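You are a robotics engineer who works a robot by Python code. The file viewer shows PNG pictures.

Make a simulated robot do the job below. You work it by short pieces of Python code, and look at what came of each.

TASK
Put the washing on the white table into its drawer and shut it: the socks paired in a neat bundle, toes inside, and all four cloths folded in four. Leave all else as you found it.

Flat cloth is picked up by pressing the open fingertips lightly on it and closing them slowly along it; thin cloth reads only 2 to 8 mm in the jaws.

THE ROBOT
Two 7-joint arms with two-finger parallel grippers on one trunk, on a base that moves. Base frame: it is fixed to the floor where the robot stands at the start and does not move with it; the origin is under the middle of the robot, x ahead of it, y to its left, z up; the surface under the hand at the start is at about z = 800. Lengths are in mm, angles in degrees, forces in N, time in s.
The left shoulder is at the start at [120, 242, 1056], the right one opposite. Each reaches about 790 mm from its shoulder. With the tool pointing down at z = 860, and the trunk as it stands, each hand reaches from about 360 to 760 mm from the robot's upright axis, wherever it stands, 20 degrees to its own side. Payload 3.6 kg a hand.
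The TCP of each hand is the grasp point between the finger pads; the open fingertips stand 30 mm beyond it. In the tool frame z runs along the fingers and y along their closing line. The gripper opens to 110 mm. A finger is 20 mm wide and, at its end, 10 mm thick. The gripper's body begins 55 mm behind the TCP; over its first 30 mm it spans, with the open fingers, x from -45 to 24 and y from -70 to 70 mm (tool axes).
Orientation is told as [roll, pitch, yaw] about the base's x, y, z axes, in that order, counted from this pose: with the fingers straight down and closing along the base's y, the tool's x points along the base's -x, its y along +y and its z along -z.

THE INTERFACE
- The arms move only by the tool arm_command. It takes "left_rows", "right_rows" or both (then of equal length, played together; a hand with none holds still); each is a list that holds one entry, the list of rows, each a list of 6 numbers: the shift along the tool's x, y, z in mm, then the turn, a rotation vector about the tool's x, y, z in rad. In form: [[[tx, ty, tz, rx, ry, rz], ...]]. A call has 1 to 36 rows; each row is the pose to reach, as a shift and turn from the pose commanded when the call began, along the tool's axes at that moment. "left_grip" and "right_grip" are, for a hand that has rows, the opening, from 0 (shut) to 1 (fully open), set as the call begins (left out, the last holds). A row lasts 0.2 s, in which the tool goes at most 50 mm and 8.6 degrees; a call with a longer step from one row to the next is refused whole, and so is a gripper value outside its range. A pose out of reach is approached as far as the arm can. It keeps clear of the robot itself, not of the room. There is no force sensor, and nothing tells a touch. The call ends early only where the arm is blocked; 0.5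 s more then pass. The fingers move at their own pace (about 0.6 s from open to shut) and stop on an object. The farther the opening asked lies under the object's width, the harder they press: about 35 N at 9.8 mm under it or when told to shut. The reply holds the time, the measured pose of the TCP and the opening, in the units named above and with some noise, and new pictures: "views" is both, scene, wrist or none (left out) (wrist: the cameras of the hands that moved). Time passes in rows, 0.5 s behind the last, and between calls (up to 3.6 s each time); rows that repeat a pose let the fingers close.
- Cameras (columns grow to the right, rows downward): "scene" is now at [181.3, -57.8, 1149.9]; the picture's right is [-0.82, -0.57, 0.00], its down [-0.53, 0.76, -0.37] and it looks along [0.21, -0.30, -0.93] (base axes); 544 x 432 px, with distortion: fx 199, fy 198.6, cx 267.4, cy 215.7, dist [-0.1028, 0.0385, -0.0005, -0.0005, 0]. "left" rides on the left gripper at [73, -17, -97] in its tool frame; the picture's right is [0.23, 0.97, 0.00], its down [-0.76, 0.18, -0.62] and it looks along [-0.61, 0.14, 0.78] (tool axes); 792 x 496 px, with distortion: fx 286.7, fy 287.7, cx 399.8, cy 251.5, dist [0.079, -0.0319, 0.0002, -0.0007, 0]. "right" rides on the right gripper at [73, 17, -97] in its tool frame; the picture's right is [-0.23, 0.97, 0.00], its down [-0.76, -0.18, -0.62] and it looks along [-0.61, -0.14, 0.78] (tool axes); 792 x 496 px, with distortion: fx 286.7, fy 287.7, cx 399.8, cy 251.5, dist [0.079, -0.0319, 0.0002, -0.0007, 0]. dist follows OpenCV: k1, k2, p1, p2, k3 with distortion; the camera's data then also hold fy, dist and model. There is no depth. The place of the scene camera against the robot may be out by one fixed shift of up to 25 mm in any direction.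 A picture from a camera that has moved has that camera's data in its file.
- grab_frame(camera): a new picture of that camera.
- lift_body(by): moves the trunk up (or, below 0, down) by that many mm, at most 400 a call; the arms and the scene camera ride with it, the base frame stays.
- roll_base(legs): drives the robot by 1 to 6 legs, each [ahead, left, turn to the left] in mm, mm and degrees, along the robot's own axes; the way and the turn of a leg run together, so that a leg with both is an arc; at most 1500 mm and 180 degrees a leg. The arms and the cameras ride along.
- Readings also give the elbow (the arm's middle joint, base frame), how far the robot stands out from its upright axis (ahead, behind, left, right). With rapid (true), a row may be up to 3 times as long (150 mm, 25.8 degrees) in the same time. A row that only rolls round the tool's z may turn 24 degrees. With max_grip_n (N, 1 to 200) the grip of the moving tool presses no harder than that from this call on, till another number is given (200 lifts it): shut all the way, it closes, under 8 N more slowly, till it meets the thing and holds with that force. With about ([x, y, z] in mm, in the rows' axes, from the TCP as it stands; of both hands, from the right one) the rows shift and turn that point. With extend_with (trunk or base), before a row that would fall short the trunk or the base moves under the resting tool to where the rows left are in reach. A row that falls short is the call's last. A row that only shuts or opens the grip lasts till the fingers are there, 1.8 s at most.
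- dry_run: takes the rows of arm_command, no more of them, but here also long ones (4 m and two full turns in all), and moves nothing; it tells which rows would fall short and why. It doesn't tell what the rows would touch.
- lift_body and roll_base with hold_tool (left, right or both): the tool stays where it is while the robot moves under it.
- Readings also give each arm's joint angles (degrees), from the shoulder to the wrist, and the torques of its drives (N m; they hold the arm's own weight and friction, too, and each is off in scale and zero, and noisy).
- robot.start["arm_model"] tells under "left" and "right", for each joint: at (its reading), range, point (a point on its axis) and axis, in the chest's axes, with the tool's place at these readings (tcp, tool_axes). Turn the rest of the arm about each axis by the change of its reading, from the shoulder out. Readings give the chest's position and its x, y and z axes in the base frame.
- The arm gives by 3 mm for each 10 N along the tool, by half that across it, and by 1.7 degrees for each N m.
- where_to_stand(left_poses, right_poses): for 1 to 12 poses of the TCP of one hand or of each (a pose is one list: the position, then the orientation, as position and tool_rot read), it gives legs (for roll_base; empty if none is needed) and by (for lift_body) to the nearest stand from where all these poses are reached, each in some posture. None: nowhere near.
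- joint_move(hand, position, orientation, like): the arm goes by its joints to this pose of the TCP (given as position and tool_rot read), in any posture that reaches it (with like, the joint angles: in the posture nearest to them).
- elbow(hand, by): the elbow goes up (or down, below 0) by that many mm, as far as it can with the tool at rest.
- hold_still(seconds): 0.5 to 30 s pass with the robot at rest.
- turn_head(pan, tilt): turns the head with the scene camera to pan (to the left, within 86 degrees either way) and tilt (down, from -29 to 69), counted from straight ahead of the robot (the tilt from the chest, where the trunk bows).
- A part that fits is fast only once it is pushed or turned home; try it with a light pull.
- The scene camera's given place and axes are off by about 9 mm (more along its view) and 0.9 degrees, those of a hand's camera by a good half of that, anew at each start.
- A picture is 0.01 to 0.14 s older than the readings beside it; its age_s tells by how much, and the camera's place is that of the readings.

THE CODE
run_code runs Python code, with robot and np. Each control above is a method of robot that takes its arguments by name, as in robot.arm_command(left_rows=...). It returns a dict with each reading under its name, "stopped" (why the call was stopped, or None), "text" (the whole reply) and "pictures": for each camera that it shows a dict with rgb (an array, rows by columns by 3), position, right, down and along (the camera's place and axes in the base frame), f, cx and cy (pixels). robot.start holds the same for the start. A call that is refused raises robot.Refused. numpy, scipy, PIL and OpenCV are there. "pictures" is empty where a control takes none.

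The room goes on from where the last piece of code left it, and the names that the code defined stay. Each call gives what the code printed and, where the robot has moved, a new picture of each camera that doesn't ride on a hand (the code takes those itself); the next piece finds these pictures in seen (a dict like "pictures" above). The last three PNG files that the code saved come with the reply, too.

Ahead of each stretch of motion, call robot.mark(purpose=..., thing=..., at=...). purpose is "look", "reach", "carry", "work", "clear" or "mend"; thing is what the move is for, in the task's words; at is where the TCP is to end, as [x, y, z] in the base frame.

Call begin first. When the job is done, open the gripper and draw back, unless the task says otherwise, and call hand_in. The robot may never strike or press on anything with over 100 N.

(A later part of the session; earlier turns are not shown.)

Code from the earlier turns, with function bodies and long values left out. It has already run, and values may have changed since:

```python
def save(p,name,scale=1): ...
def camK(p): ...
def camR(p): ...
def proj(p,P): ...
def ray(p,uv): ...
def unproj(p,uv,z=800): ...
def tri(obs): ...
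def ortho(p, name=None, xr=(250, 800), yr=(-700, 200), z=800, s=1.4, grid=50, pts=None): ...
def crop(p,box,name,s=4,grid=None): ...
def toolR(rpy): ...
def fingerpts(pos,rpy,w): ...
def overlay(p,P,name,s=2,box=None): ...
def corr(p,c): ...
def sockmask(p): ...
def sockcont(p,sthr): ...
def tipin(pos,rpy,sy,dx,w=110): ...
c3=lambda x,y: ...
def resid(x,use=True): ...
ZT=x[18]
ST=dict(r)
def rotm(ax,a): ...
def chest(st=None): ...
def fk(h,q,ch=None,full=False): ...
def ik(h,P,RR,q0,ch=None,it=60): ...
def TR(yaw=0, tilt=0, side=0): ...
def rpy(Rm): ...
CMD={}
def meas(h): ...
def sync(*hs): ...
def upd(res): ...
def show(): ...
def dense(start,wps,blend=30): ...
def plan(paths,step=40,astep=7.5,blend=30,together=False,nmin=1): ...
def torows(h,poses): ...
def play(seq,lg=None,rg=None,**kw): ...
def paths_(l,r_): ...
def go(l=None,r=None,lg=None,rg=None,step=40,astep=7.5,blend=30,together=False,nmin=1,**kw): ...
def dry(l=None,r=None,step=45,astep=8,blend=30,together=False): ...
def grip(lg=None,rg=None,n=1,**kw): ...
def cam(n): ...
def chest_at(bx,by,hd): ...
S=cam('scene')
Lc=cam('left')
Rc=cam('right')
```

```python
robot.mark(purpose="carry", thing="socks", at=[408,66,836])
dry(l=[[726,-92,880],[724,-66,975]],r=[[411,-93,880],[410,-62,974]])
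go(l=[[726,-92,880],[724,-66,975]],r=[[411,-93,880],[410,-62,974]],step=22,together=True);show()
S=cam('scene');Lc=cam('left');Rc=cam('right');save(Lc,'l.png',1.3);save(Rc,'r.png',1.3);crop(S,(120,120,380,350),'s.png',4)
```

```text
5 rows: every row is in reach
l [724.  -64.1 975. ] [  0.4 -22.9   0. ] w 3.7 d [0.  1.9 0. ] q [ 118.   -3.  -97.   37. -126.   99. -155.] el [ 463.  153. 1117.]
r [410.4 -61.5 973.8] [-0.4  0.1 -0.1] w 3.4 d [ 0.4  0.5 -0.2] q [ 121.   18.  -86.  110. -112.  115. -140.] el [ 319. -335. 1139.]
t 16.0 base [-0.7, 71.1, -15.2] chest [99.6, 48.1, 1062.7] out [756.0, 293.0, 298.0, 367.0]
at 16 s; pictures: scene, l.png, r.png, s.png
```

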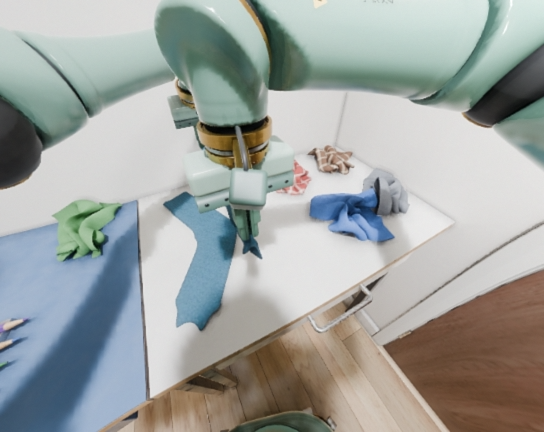

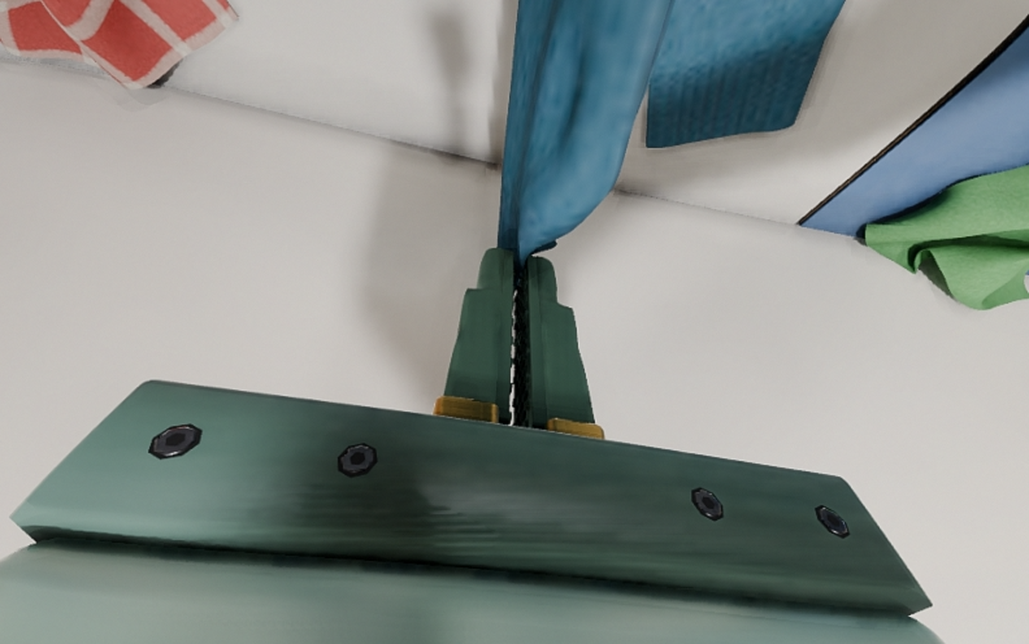

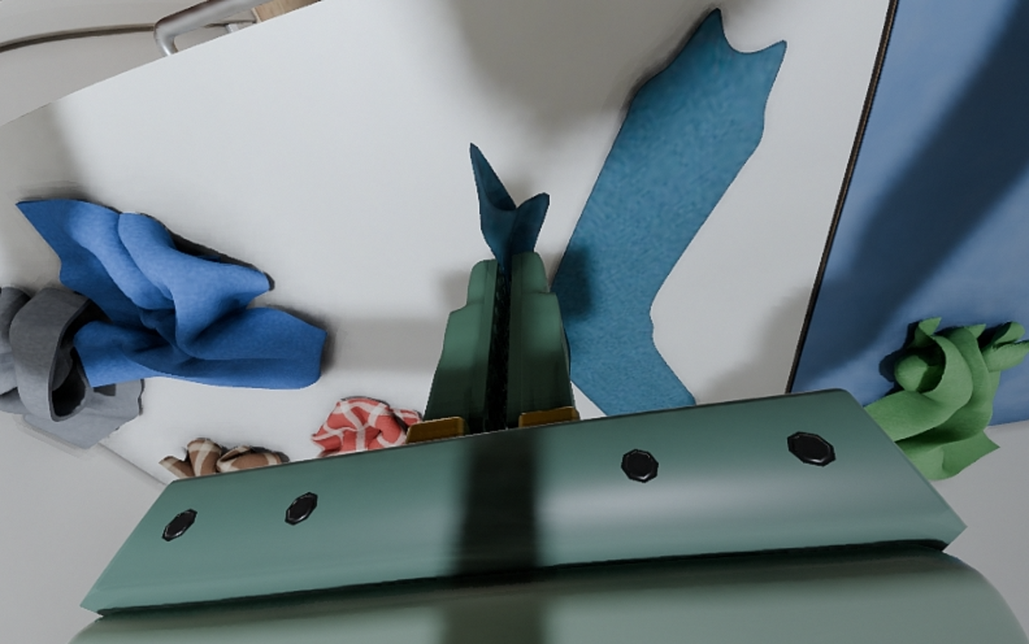

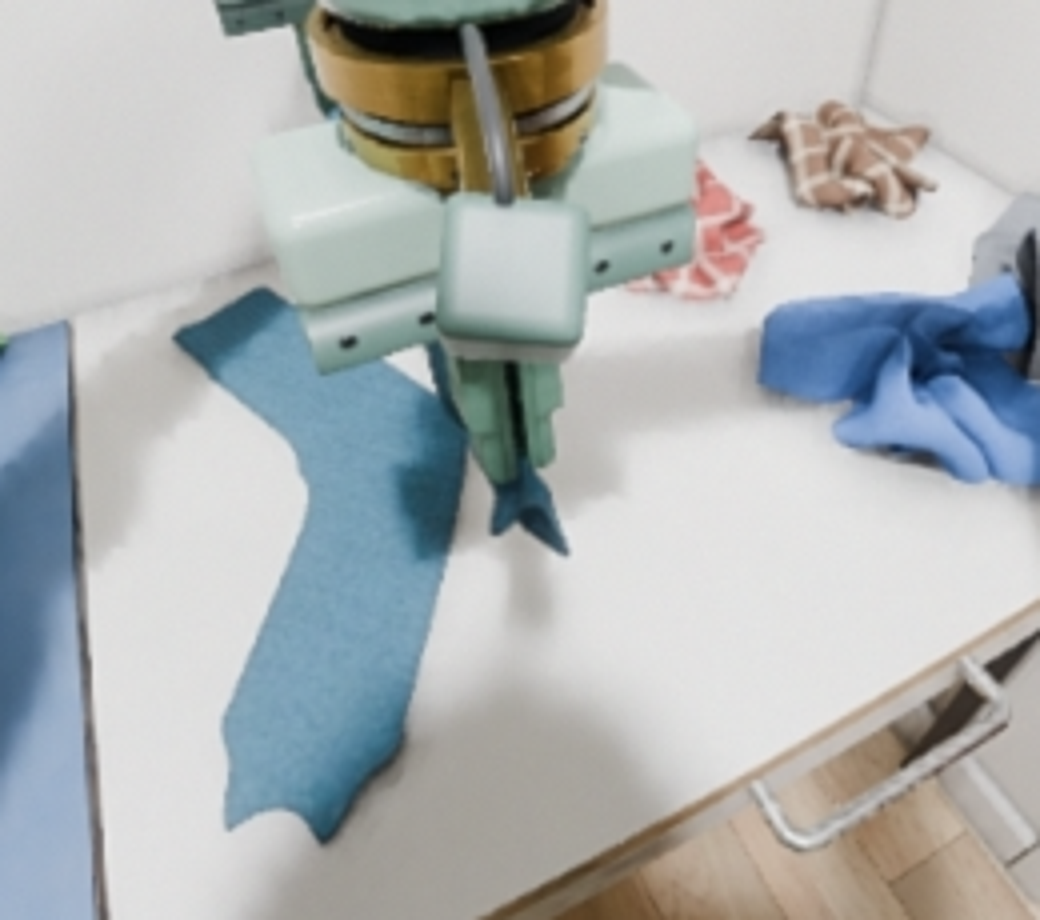

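```python
robot.mark(purpose="carry", thing="socks", at=[408,66,836])
prof=[(-58,958),(-22,932),(16,898),(44,864),(61,839)]
lw=[[724.5,y-(y+62)/123*4,z+1] for y,z in prof];rw=[[408,y+(y+62)/123*4,z] for y,z in prof]
go(l=lw,r=rw,step=18,together=True);show()
S=cam('scene');Lc=cam('left');Rc=cam('right');save(Lc,'l.png',1.3);save(Rc,'r.png',1.3);ortho(S,'s.png',xr=(280,850),yr=(-300,200),z=802,s=1.7)
```

```text
l [723.9  58.3 840.2] [  0.3 -23.1   0. ] w 3.7 d [-0.6  1.3  0.2] q [ 105.   24.  -96.   72. -136.   88. -138.] el [ 494.  298. 1049.]
r [406.8  63.9 838.8] [-0.4  0.1 -0.2] w 3.4 d [-1.2 -1.1 -0.2] q [ 106.   -4.  -95.   99. -123.  104. -124.] el [ 366. -222. 1052.]
t 19.0 base [-0.7, 71.1, -15.3] chest [99.8, 48.3, 1062.6] out [724.0, 293.0, 415.0, 299.0]
at 19 s; pictures: scene, l.png, r.png, s.png
```

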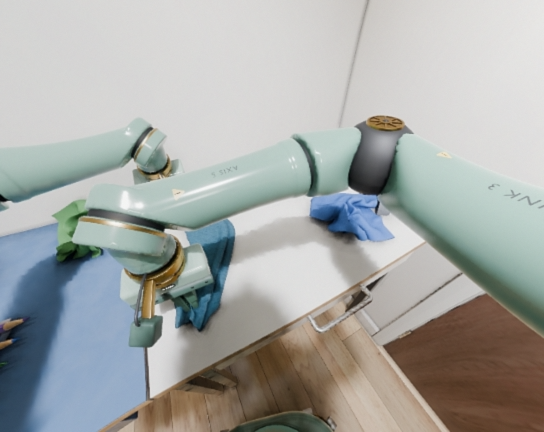

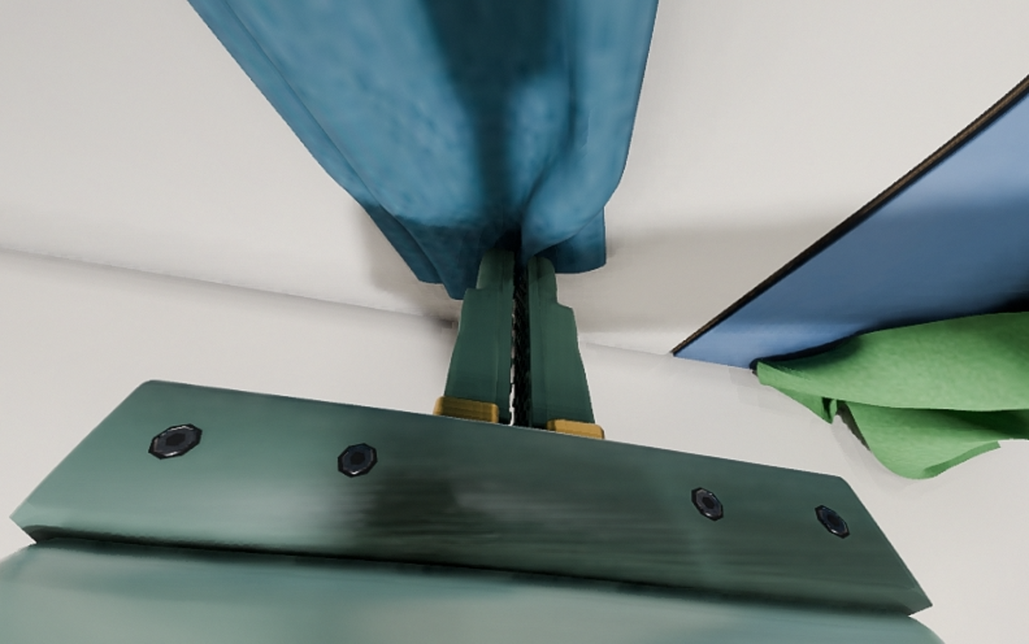

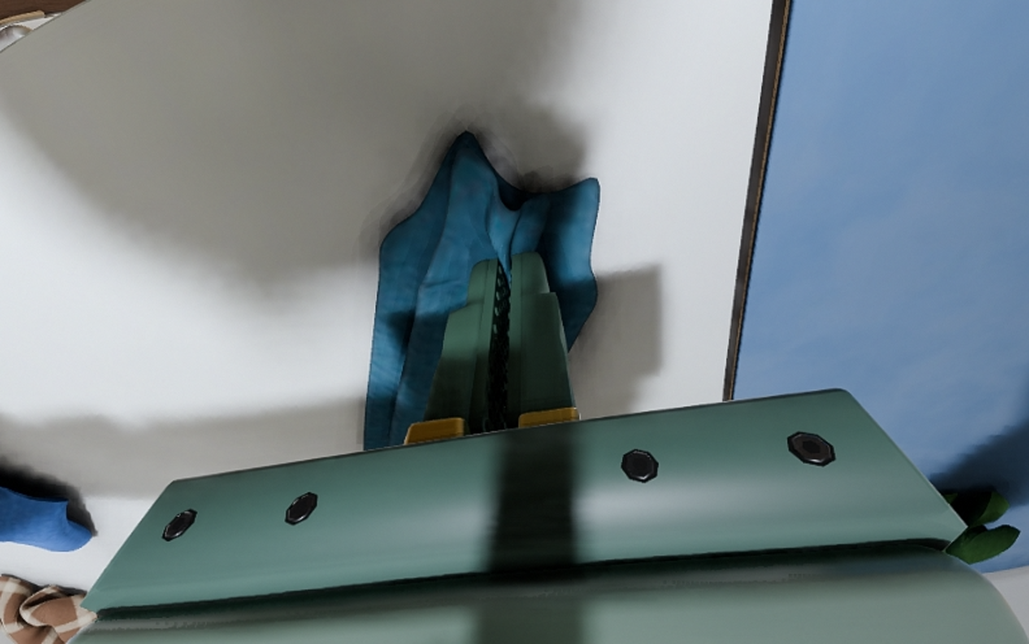

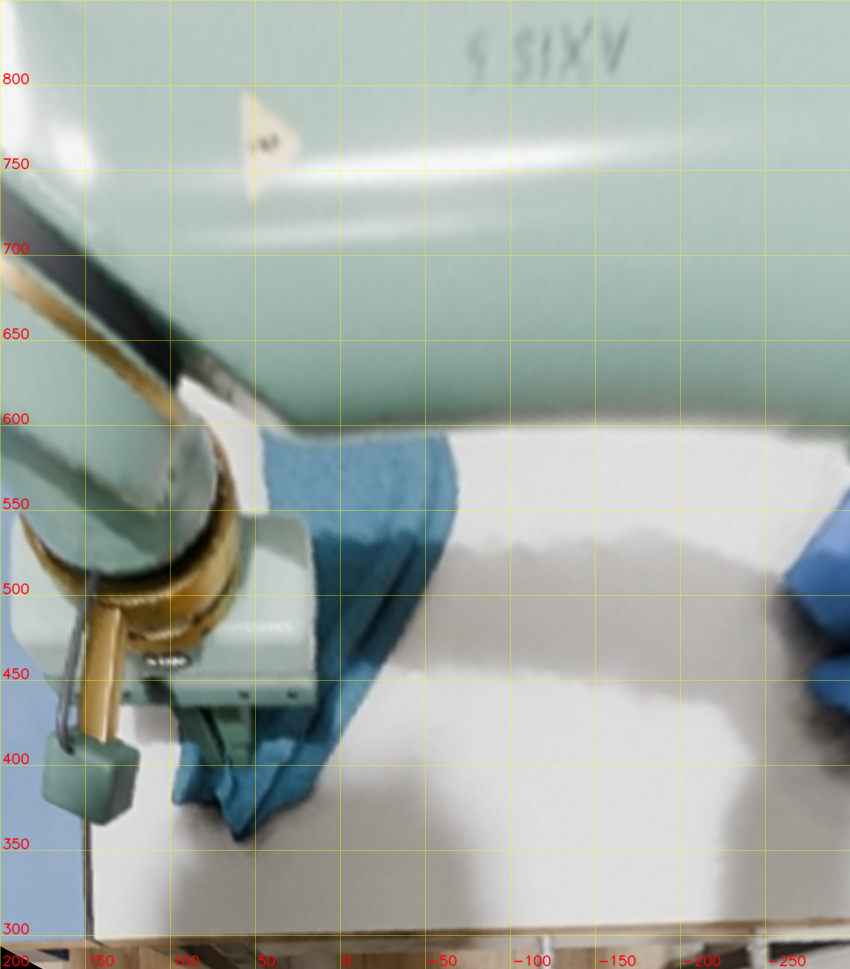

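```python
robot.mark(purpose="clear", thing="socks", at=[400,60,900])
go(l=[[724.5,57,836]],r=[[408,65,834.5]],step=4);show()
for w in(14,27,42): grip(lg=w,rg=w)
show()
go(l=[[722,60,870],([660,120,960],TR(0,12))],r=[[406,64,870],([385,40,930],TR(-30))],step=35);show()
S=cam('scene');Lc=cam('left');Rc=cam('right');ortho(Lc,'l.png',xr=(480,820),yr=(-150,200),z=803,s=2.5,grid=25);ortho(Rc,'r.png',xr=(300,650),yr=(-150,200),z=803,s=2.5,grid=25)
```

```text
l [723.2  57.4 837.6] [  0.3 -22.9   0. ] w 3.7 d [-1.3  0.4  1.6] q [ 105.   24.  -96.   72. -136.   88. -138.] el [ 493.  300. 1046.]
r [406.9  63.7 833.7] [-0.3  0.  -0.2] w 3.4 d [-1.1 -1.3 -0.8] q [ 106.   -4.  -95.   99. -124.  103. -124.] el [ 367. -222. 1050.]
t 19.6 base [-0.7, 71.1, -15.2] chest [99.3, 48.2, 1062.8] out [724.0, 293.0, 413.0, 299.0]
l [723.1  57.8 837. ] [  0.3 -22.9   0. ] w 42.5 d [-1.4  0.8  1. ] q [ 105.   24.  -96.   72. -136.   88. -138.] el [ 494.  296. 1046.]
r [407.6  64.5 833.6] [-0.6  0.  -0.3] w 41.6 d [-0.4 -0.5 -0.9] q [ 106.   -4.  -95.   98. -124.  103. -124.] el [ 369. -220. 1050.]
t 30.5 base [-0.7, 71.1, -15.2] chest [99.3, 48.4, 1062.7] out [730.0, 293.0, 413.0, 299.0]
l [659.4 120.9 960. ] [  0.4 -12.   -0.2] w 42.5 d [-0.6  0.9  0. ] q [ 121.   37.  -95.   88. -124.  108. -150.] el [ 474.  368. 1119.]
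r [384.   38.4 929. ] [ -0.1  -0.2 -29.9] w 41.5 d [-1.  -1.6 -1. ] q [ 113.    1.  -84.  107. -121.  116.  -98.] el [ 360. -250. 1095.]
t 32.2 base [-0.7, 71.1, -15.3] chest [99.8, 48.5, 1061.5] out [658.0, 293.0, 476.0, 297.0]
at 32 s; pictures: scene, l.png, r.png
```

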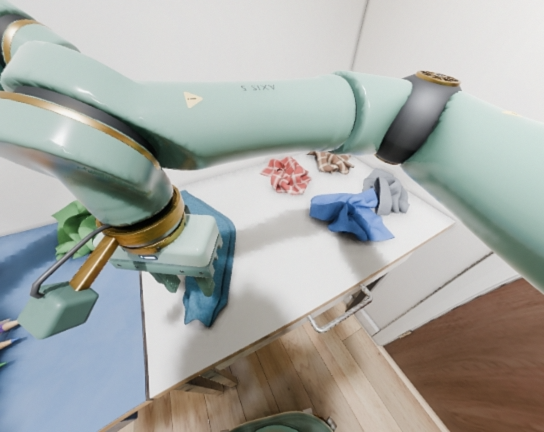

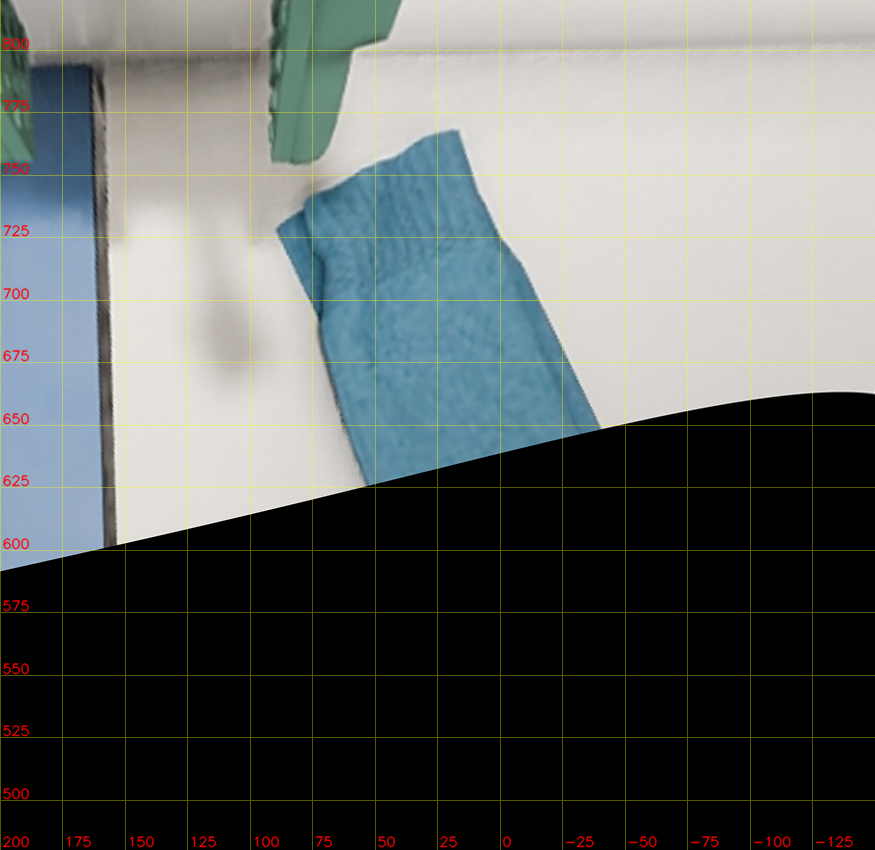

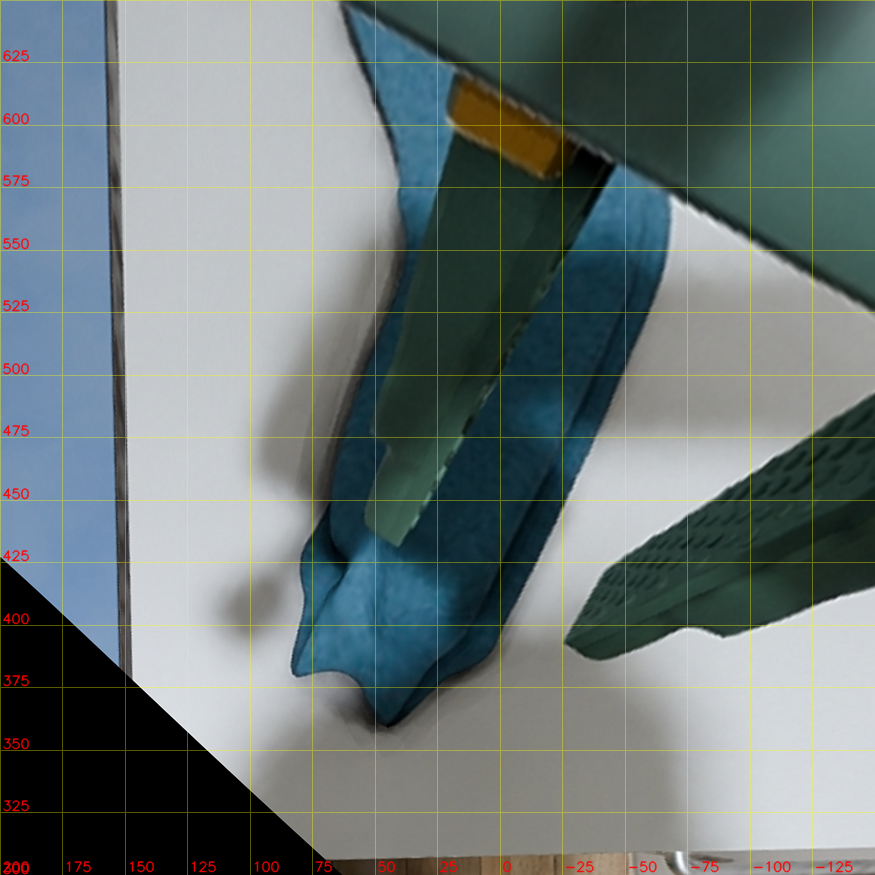

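```python
def tipw(tip,Rm): return (np.array(tip,float)-30*Rm[:,2],Rm)
robot.mark(purpose="reach", thing="socks' toes", at=[391,55,831])
u=np.array([0.927,-0.375,0]);T0=np.array([369.5,64,0])
g=T0+23*u
Rg=TR(-112)
dry(l=[([560,215,985],TR(-25,5))],r=[(g+[0,0,862],Rg),g+[0,0,830.5]])
go(l=[([560,215,985],TR(-25,5))],r=[(g+[0,0,862],Rg)],rg=42);show()
Rc=cam('right');ortho(Rc,'r.png',xr=(300,650),yr=(-150,200),z=803,s=2.5,grid=25,pts=[g+21*u,g-21*u])
Lc=cam('left');ortho(Lc,'l.png',xr=(400,820),yr=(-150,200),z=803,s=2.2,grid=25)
```

```text
12 rows: every row is in reach
l [560.6 215.  985.4] [ -0.1  -5.  -25. ] w 42.5 d [0.6 0.  0.4] q [ 142.   57. -113.  112. -106.  105. -172.] el [ 398.  470. 1162.]
r [390.3  55.9 859.1] [  -0.2   -0.6 -111.8] w 41.5 d [-0.5  0.5 -2.9] q [  96.   -3.  -83.  104. -142.  125.  -22.] el [ 364. -225. 1007.]
t 35.0 base [-0.6, 71.1, -15.3] chest [99.8, 47.9, 1062.9] out [544.0, 293.0, 563.0, 297.0]
at 35 s; pictures: scene, r.png, l.png
```

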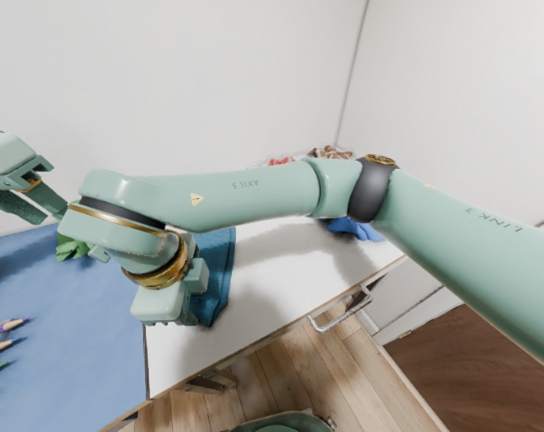

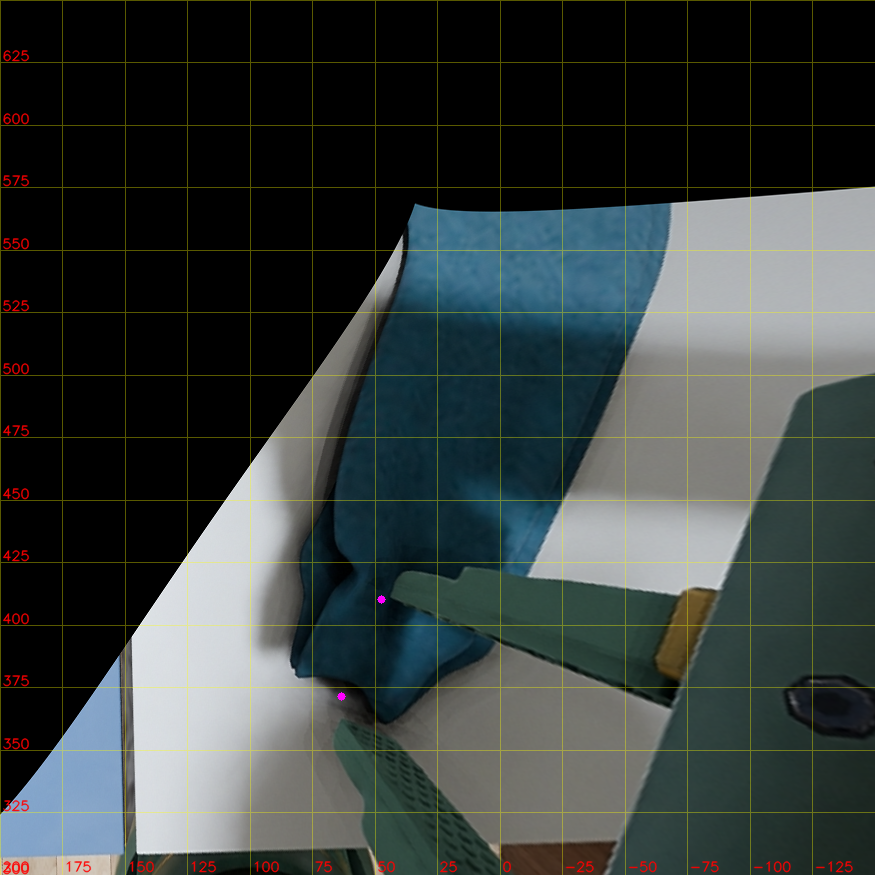

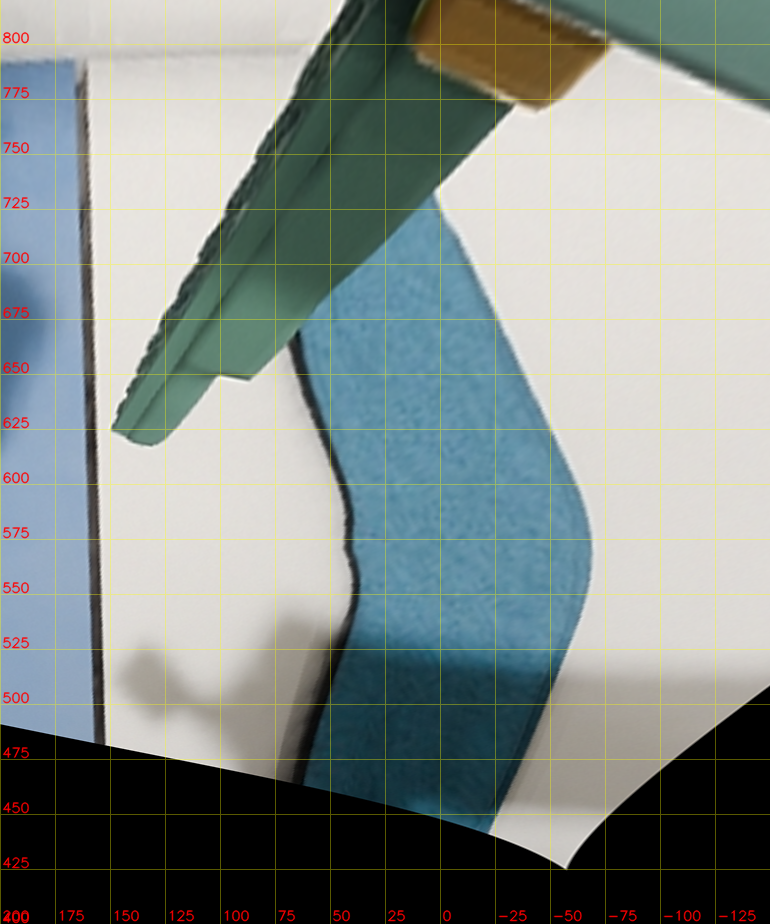

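```python
go(r=[g+[0,0,830]],step=12);show()
grip(rg=0,max_grip_n=25);show()
Rc=cam('right');save(Rc,'r.png',1.3)
```

```text
l [559.4 216.7 986.9] [ -0.1  -5.  -25. ] w 42.5 d [-0.6  1.7  1.9] q [ 142.   57. -113.  112. -106.  105. -172.] el [ 402.  473. 1160.]
r [389.1  54.1 833.8] [   0.3   -0.3 -111.9] w 41.8 d [-1.7 -1.3  3.8] q [  93.   -2.  -85.  104. -144.  122.  -21.] el [ 359. -228.  988.]
t 36.1 base [-0.7, 71.0, -15.3] chest [97.8, 48.3, 1062.5] out [543.0, 293.0, 562.0, 297.0]
l [559.8 217.  986.5] [ -0.1  -5.  -25. ] w 42.5 d [-0.2  2.   1.5] q [ 142.   57. -113.  112. -106.  105. -172.] el [ 402.  473. 1160.]
r [390.4  55.8 833.9] [   0.4    0.1 -112. ] w 4.0 d [-0.4  0.4  3.9] q [  93.   -2.  -85.  104. -144.  122.  -20.] el [ 356. -228.  990.]
t 37.8 base [-0.7, 71.1, -15.2] chest [99.2, 48.4, 1061.6] out [544.0, 293.0, 563.0, 297.0]
at 38 s; pictures: scene, r.png
```

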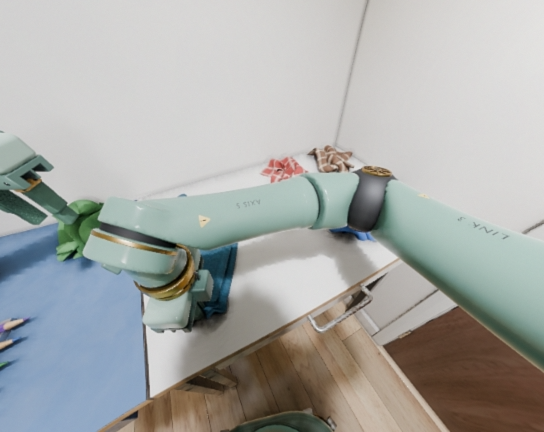

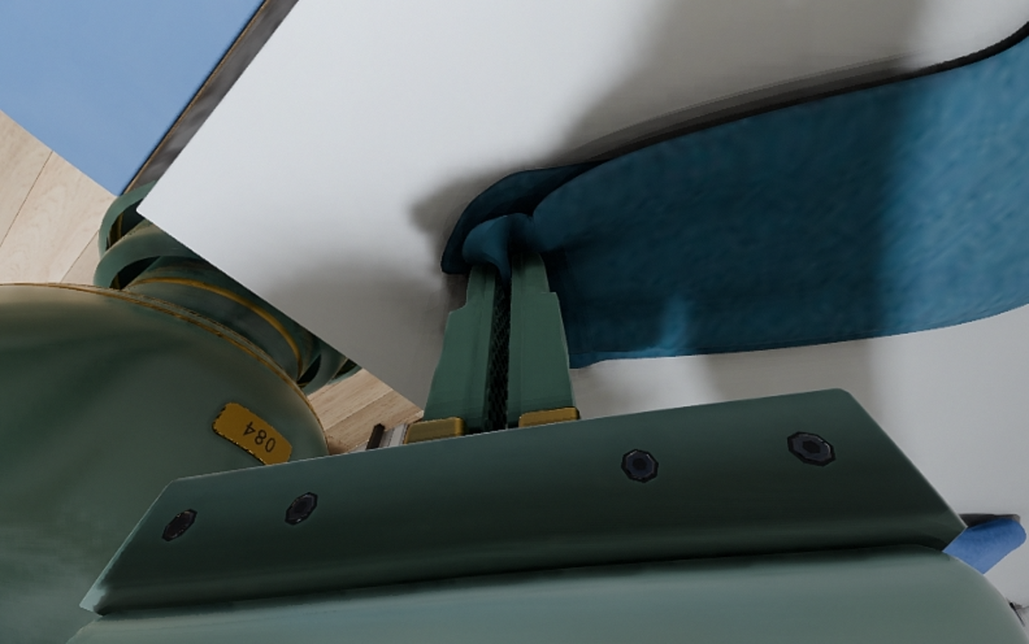

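```python
robot.mark(purpose="work", thing="socks' toes", at=[510,7,845])
go(r=[T0+28*u+[0,0,856]],step=12);show()
Rc=cam('right');save(Rc,'r.png',1.3);S=cam('scene');crop(S,(120,220,280,350),'s.png',6)
```

```text
l [559.4 216.  985.2] [ -0.1  -5.  -25. ] w 42.5 d [-0.6  1.   0.2] q [ 142.   57. -113.  112. -106.  105. -172.] el [ 402.  473. 1160.]
r [395.7  53.2 855.3] [  -0.2   -0.4 -112.1] w 3.8 d [ 0.2 -0.3 -0.7] q [  96.   -2.  -84.  103. -141.  123.  -22.] el [ 362. -231. 1003.]
t 39.0 base [-0.7, 71.1, -15.2] chest [101.5, 49.4, 1061.6] out [544.0, 293.0, 563.0, 297.0]
at 39 s; pictures: scene, r.png, s.png
```

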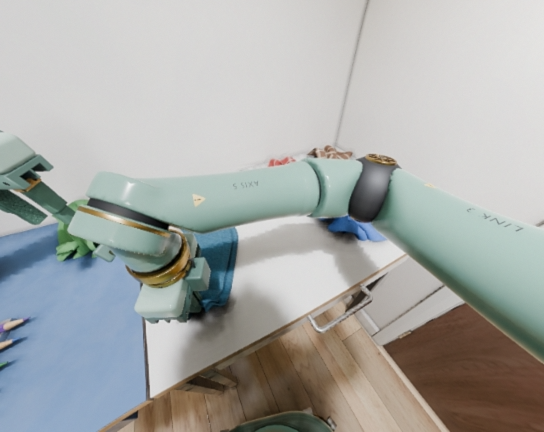

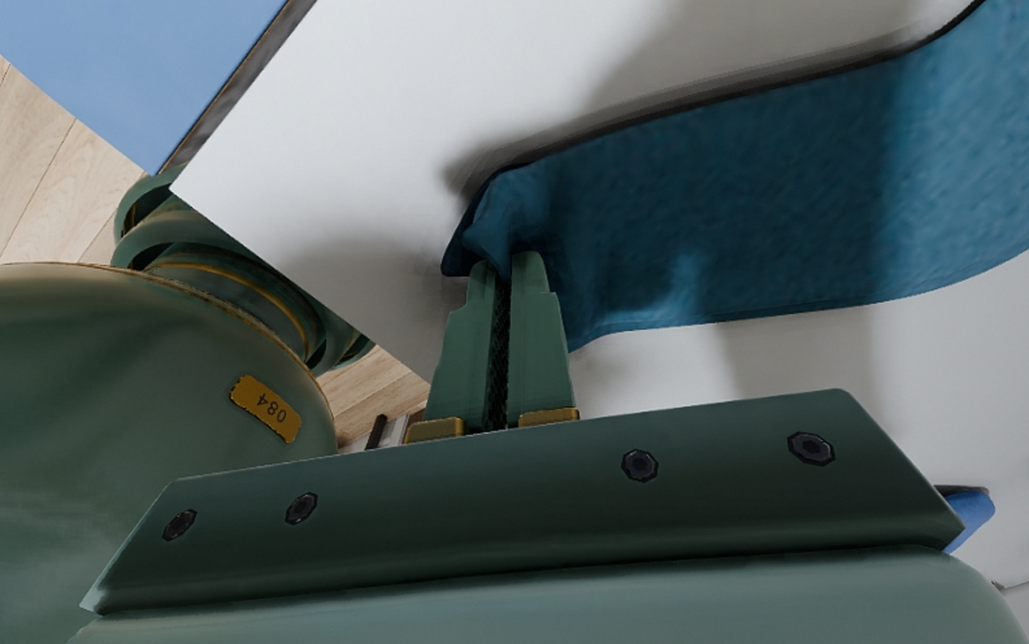

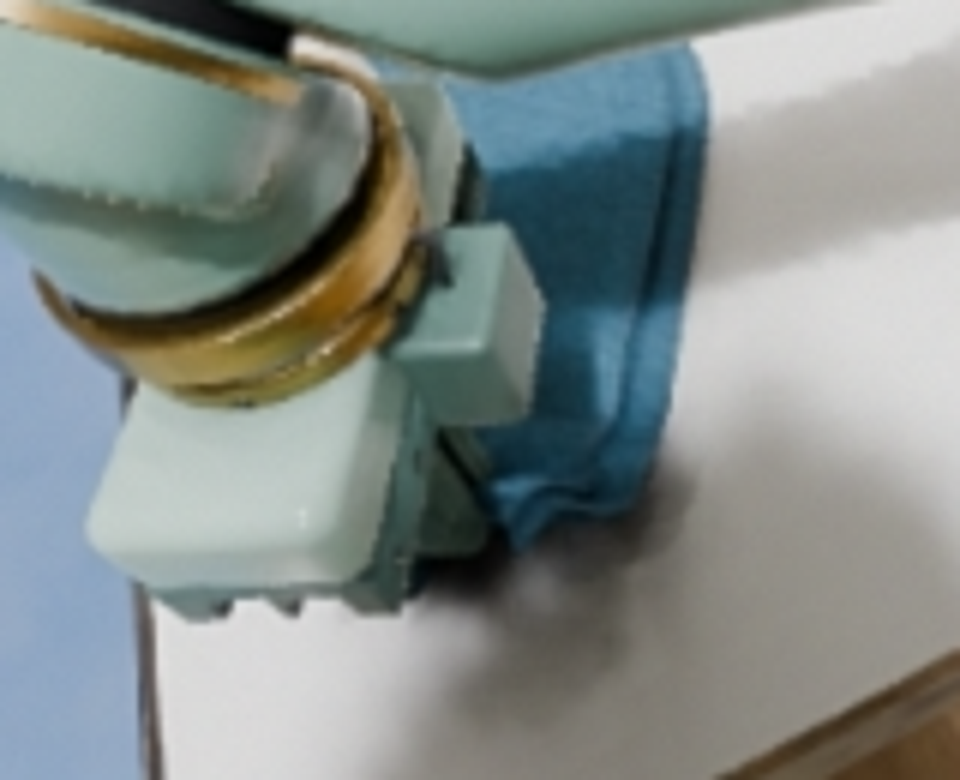

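```python
prof=[(42,50,-4),(66,64,-11),(96,66,-20),(124,50,-29),(143,24,-35)]
w=[tipw(T0+s*u+[0,0,800+h],TR(-112,0,sd)) for s,h,sd in prof]
dry(r=w)
go(r=w,step=18);show()
Rc=cam('right');save(Rc,'r.png',1.3);Lc=cam('left');ortho(Lc,'l.png',xr=(400,820),yr=(-150,200),z=803,s=2.2,grid=25);S=cam('scene');crop(S,(120,180,300,350),'s.png',5)
```

```text
6 rows: every row is in reach
l [559.4 215.7 985.2] [ -0.1  -5.  -25. ] w 42.5 d [-0.6  0.7  0.2] q [ 142.   57. -113.  112. -106.  105. -172.] el [ 402.  473. 1160.]
r [517.5   2.7 847.6] [ -35.2   -0.4 -112.1] w 3.7 d [-0.5 -1.2 -1. ] q [ 100.  -12.  -90.   38. -115.  133.  -79.] el [ 366. -176. 1025.]
t 41.5 base [-0.7, 71.1, -15.3] chest [101.4, 49.3, 1061.6] out [685.0, 293.0, 563.0, 305.0]
at 42 s; pictures: scene, r.png, l.png, s.png
```

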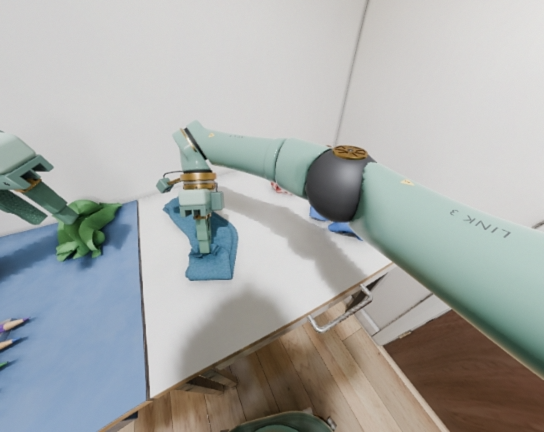

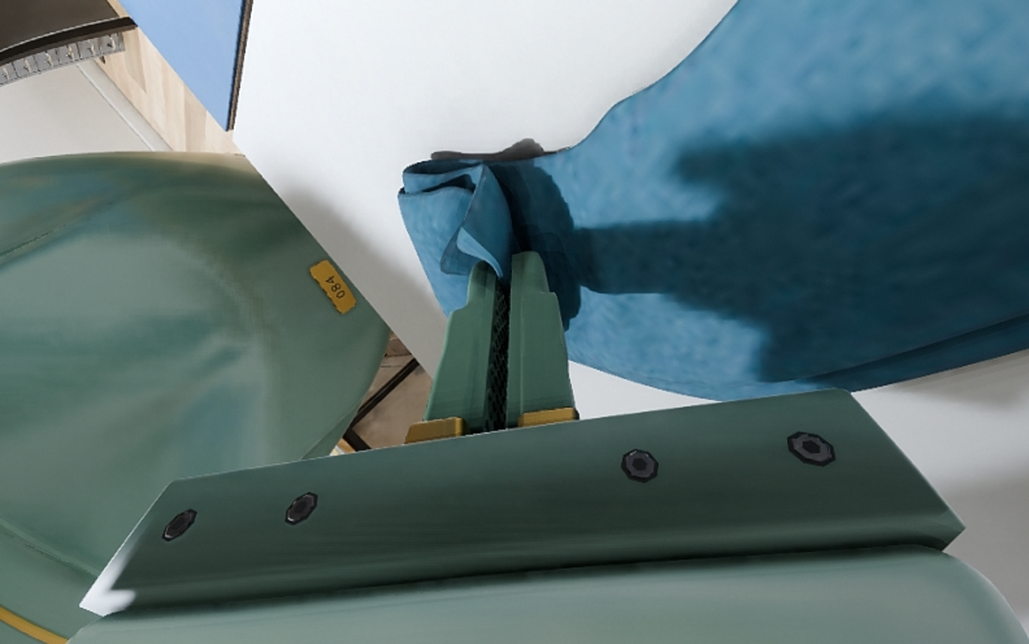

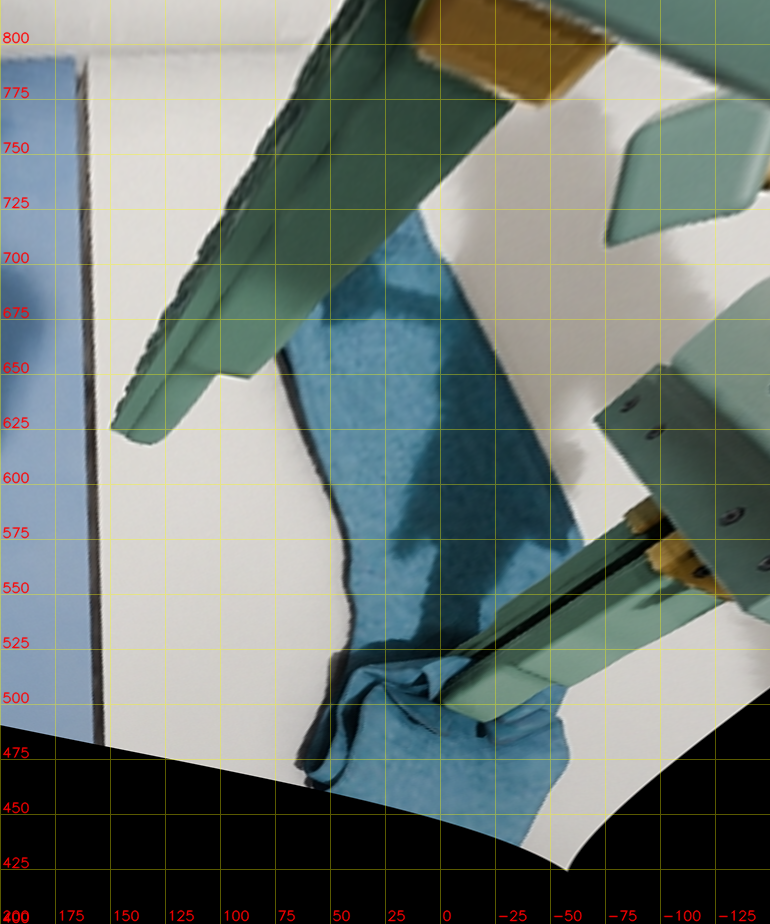

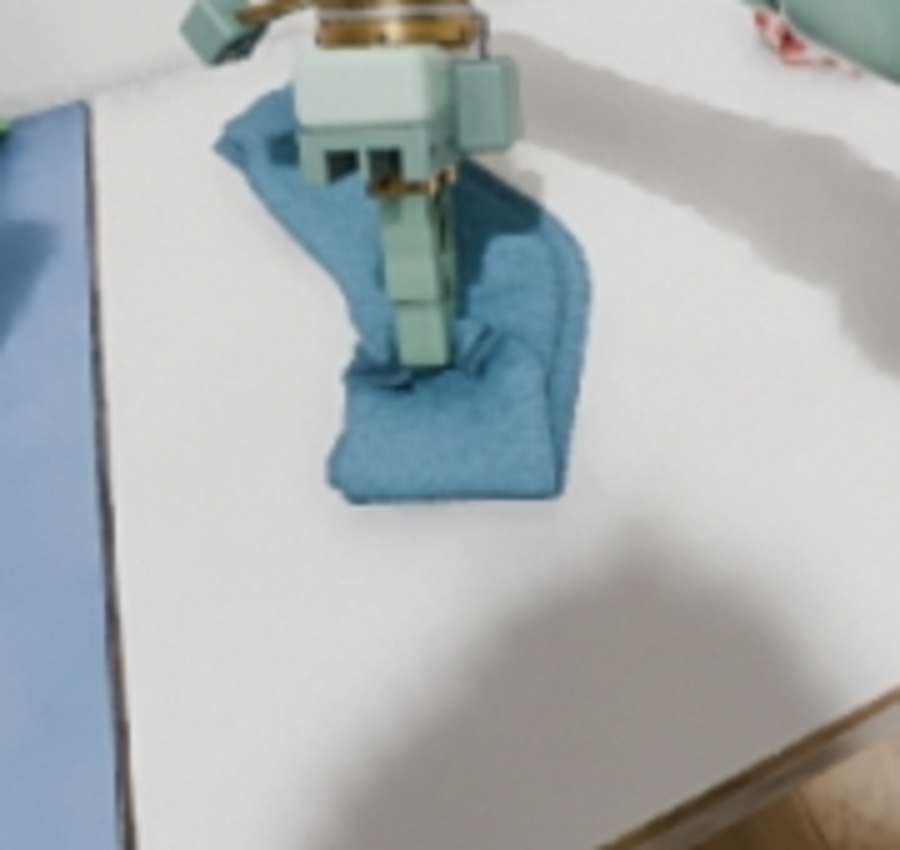

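```python
robot.mark(purpose="clear", thing="socks' toes", at=[470,17,900])
Rt=TR(-112,0,-35)
seq={'right':[CMD['right'],CMD['right']]}
seq['right']+=plan({'right':[tipw(T0+170*u+[0,0,830],Rt),tipw(T0+172*u+[0,0,868],TR(-112,0,-22)),tipw(T0+105*u+[0,0,875],TR(-112))]},step=22)['right']
play(seq,rg=26);show()
Rc=cam('right');save(Rc,'r.png',1.3);ortho(Rc,'l.png',xr=(380,680),yr=(-150,150),z=808,s=2.8,grid=25);S=cam('scene');crop(S,(120,180,300,350),'s.png',5)
```

```text
l [559.4 216.  985. ] [ -0.1  -5.  -25. ] w 42.5 d [-0.6  1.   0. ] q [ 143.   57. -113.  112. -106.  106. -173.] el [ 402.  473. 1160.]
r [465.5  24.9 904.5] [   0.2   -0.1 -112.3] w 25.9 d [-1.3  0.3 -0.5] q [ 106.    0.  -83.   90. -132.  120.  -34.] el [ 363. -243. 1059.]
t 44.2 base [-0.7, 71.1, -15.3] chest [101.6, 49.4, 1061.2] out [544.0, 293.0, 563.0, 297.0]
at 44 s; pictures: scene, r.png, l.png, s.png
```

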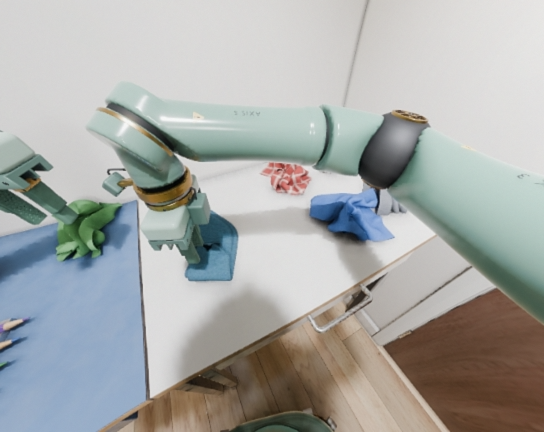

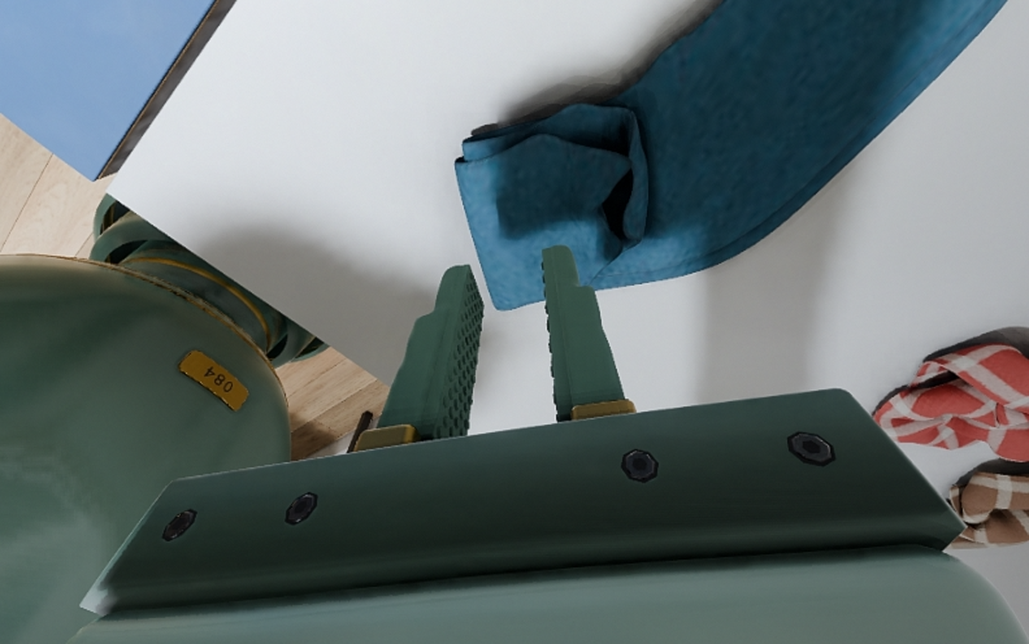

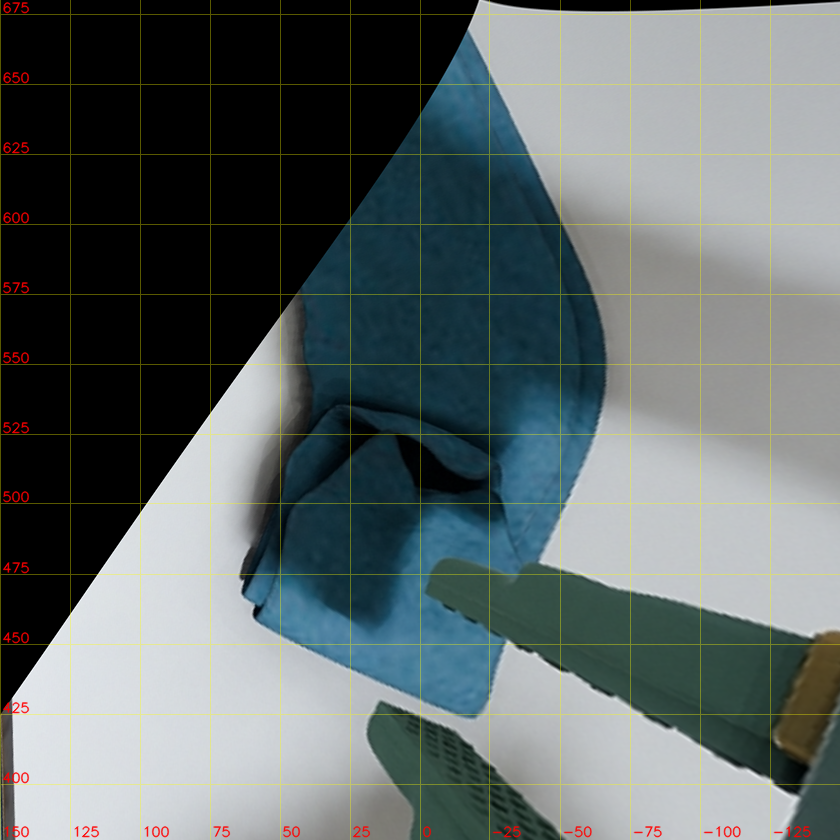

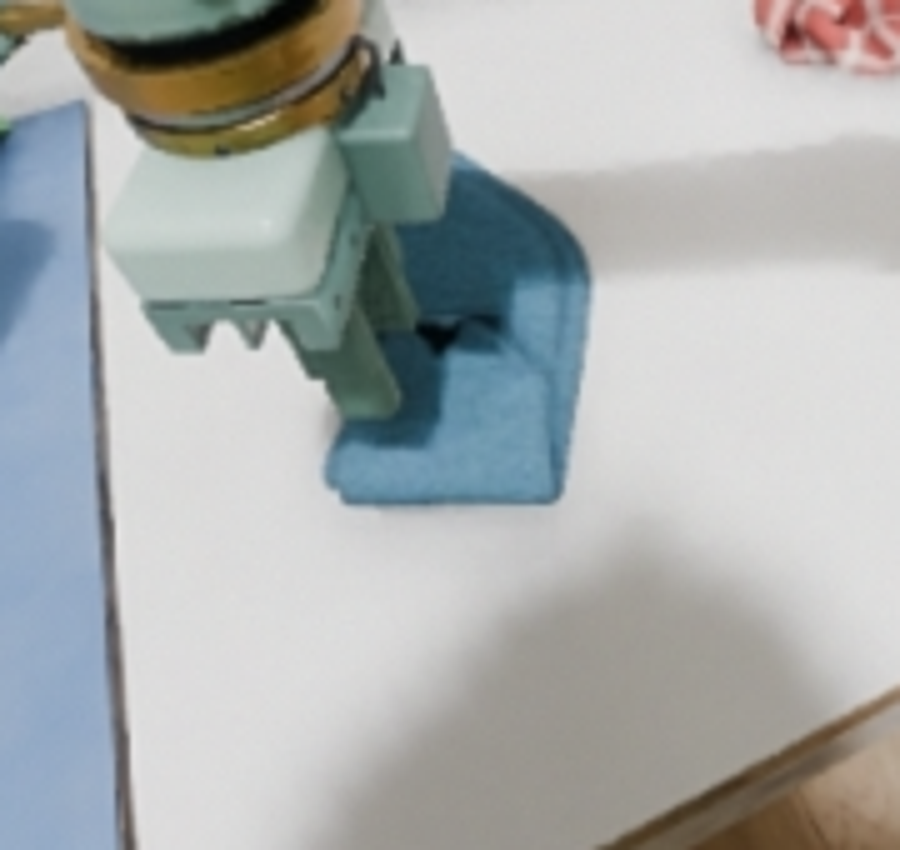

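```python
u2=np.array([0.914,-0.405,0]);E=np.array([442,19,0.])
g=E+15*u2
robot.mark(purpose="reach", thing="socks' folded foot", at=[452,15,832])
Rg=TR(66,0,-10)
print(Rg[:,2])
lw=[tipw([490,110,900],TR(35,0,-5)),tipw(g+[0,0,835],Rg)]
rw=[([470,-60,930],TR(-90)),([450,-270,960],TR(-40))]
dry(l=lw,r=rw)
go(l=lw,r=rw,lg=38,rg=60,together=True);show()
Lc=cam('left');save(Lc,'r.png',1.3);ortho(Lc,'l.png',xr=(380,680),yr=(-150,150),z=808,s=2.8,grid=25,pts=[g+19*u2,g-19*u2])
```

```text
[ 0.2 -0.1 -1. ]
13 rows: every row is in reach
l [451.4  15.4 864.9] [-9.9 -0.1 65.9] w 38.2 d [0.4 0.4 0.4] q [ 116.   25. -101.  121. -124.   95.  -31.] el [ 488.  304. 1102.]
r [ 448.3 -270.5  959.2] [ -0.3   0.  -39.9] w 59.2 d [-1.7 -0.5 -0.8] q [ 124.   46.  -95.  105. -115.  116. -135.] el [ 222. -445. 1126.]
t 47.8 base [-0.7, 71.1, -15.2] chest [101.7, 49.3, 1061.1] out [576.0, 293.0, 410.0, 513.0]
at 48 s; pictures: scene, r.png, l.png
```

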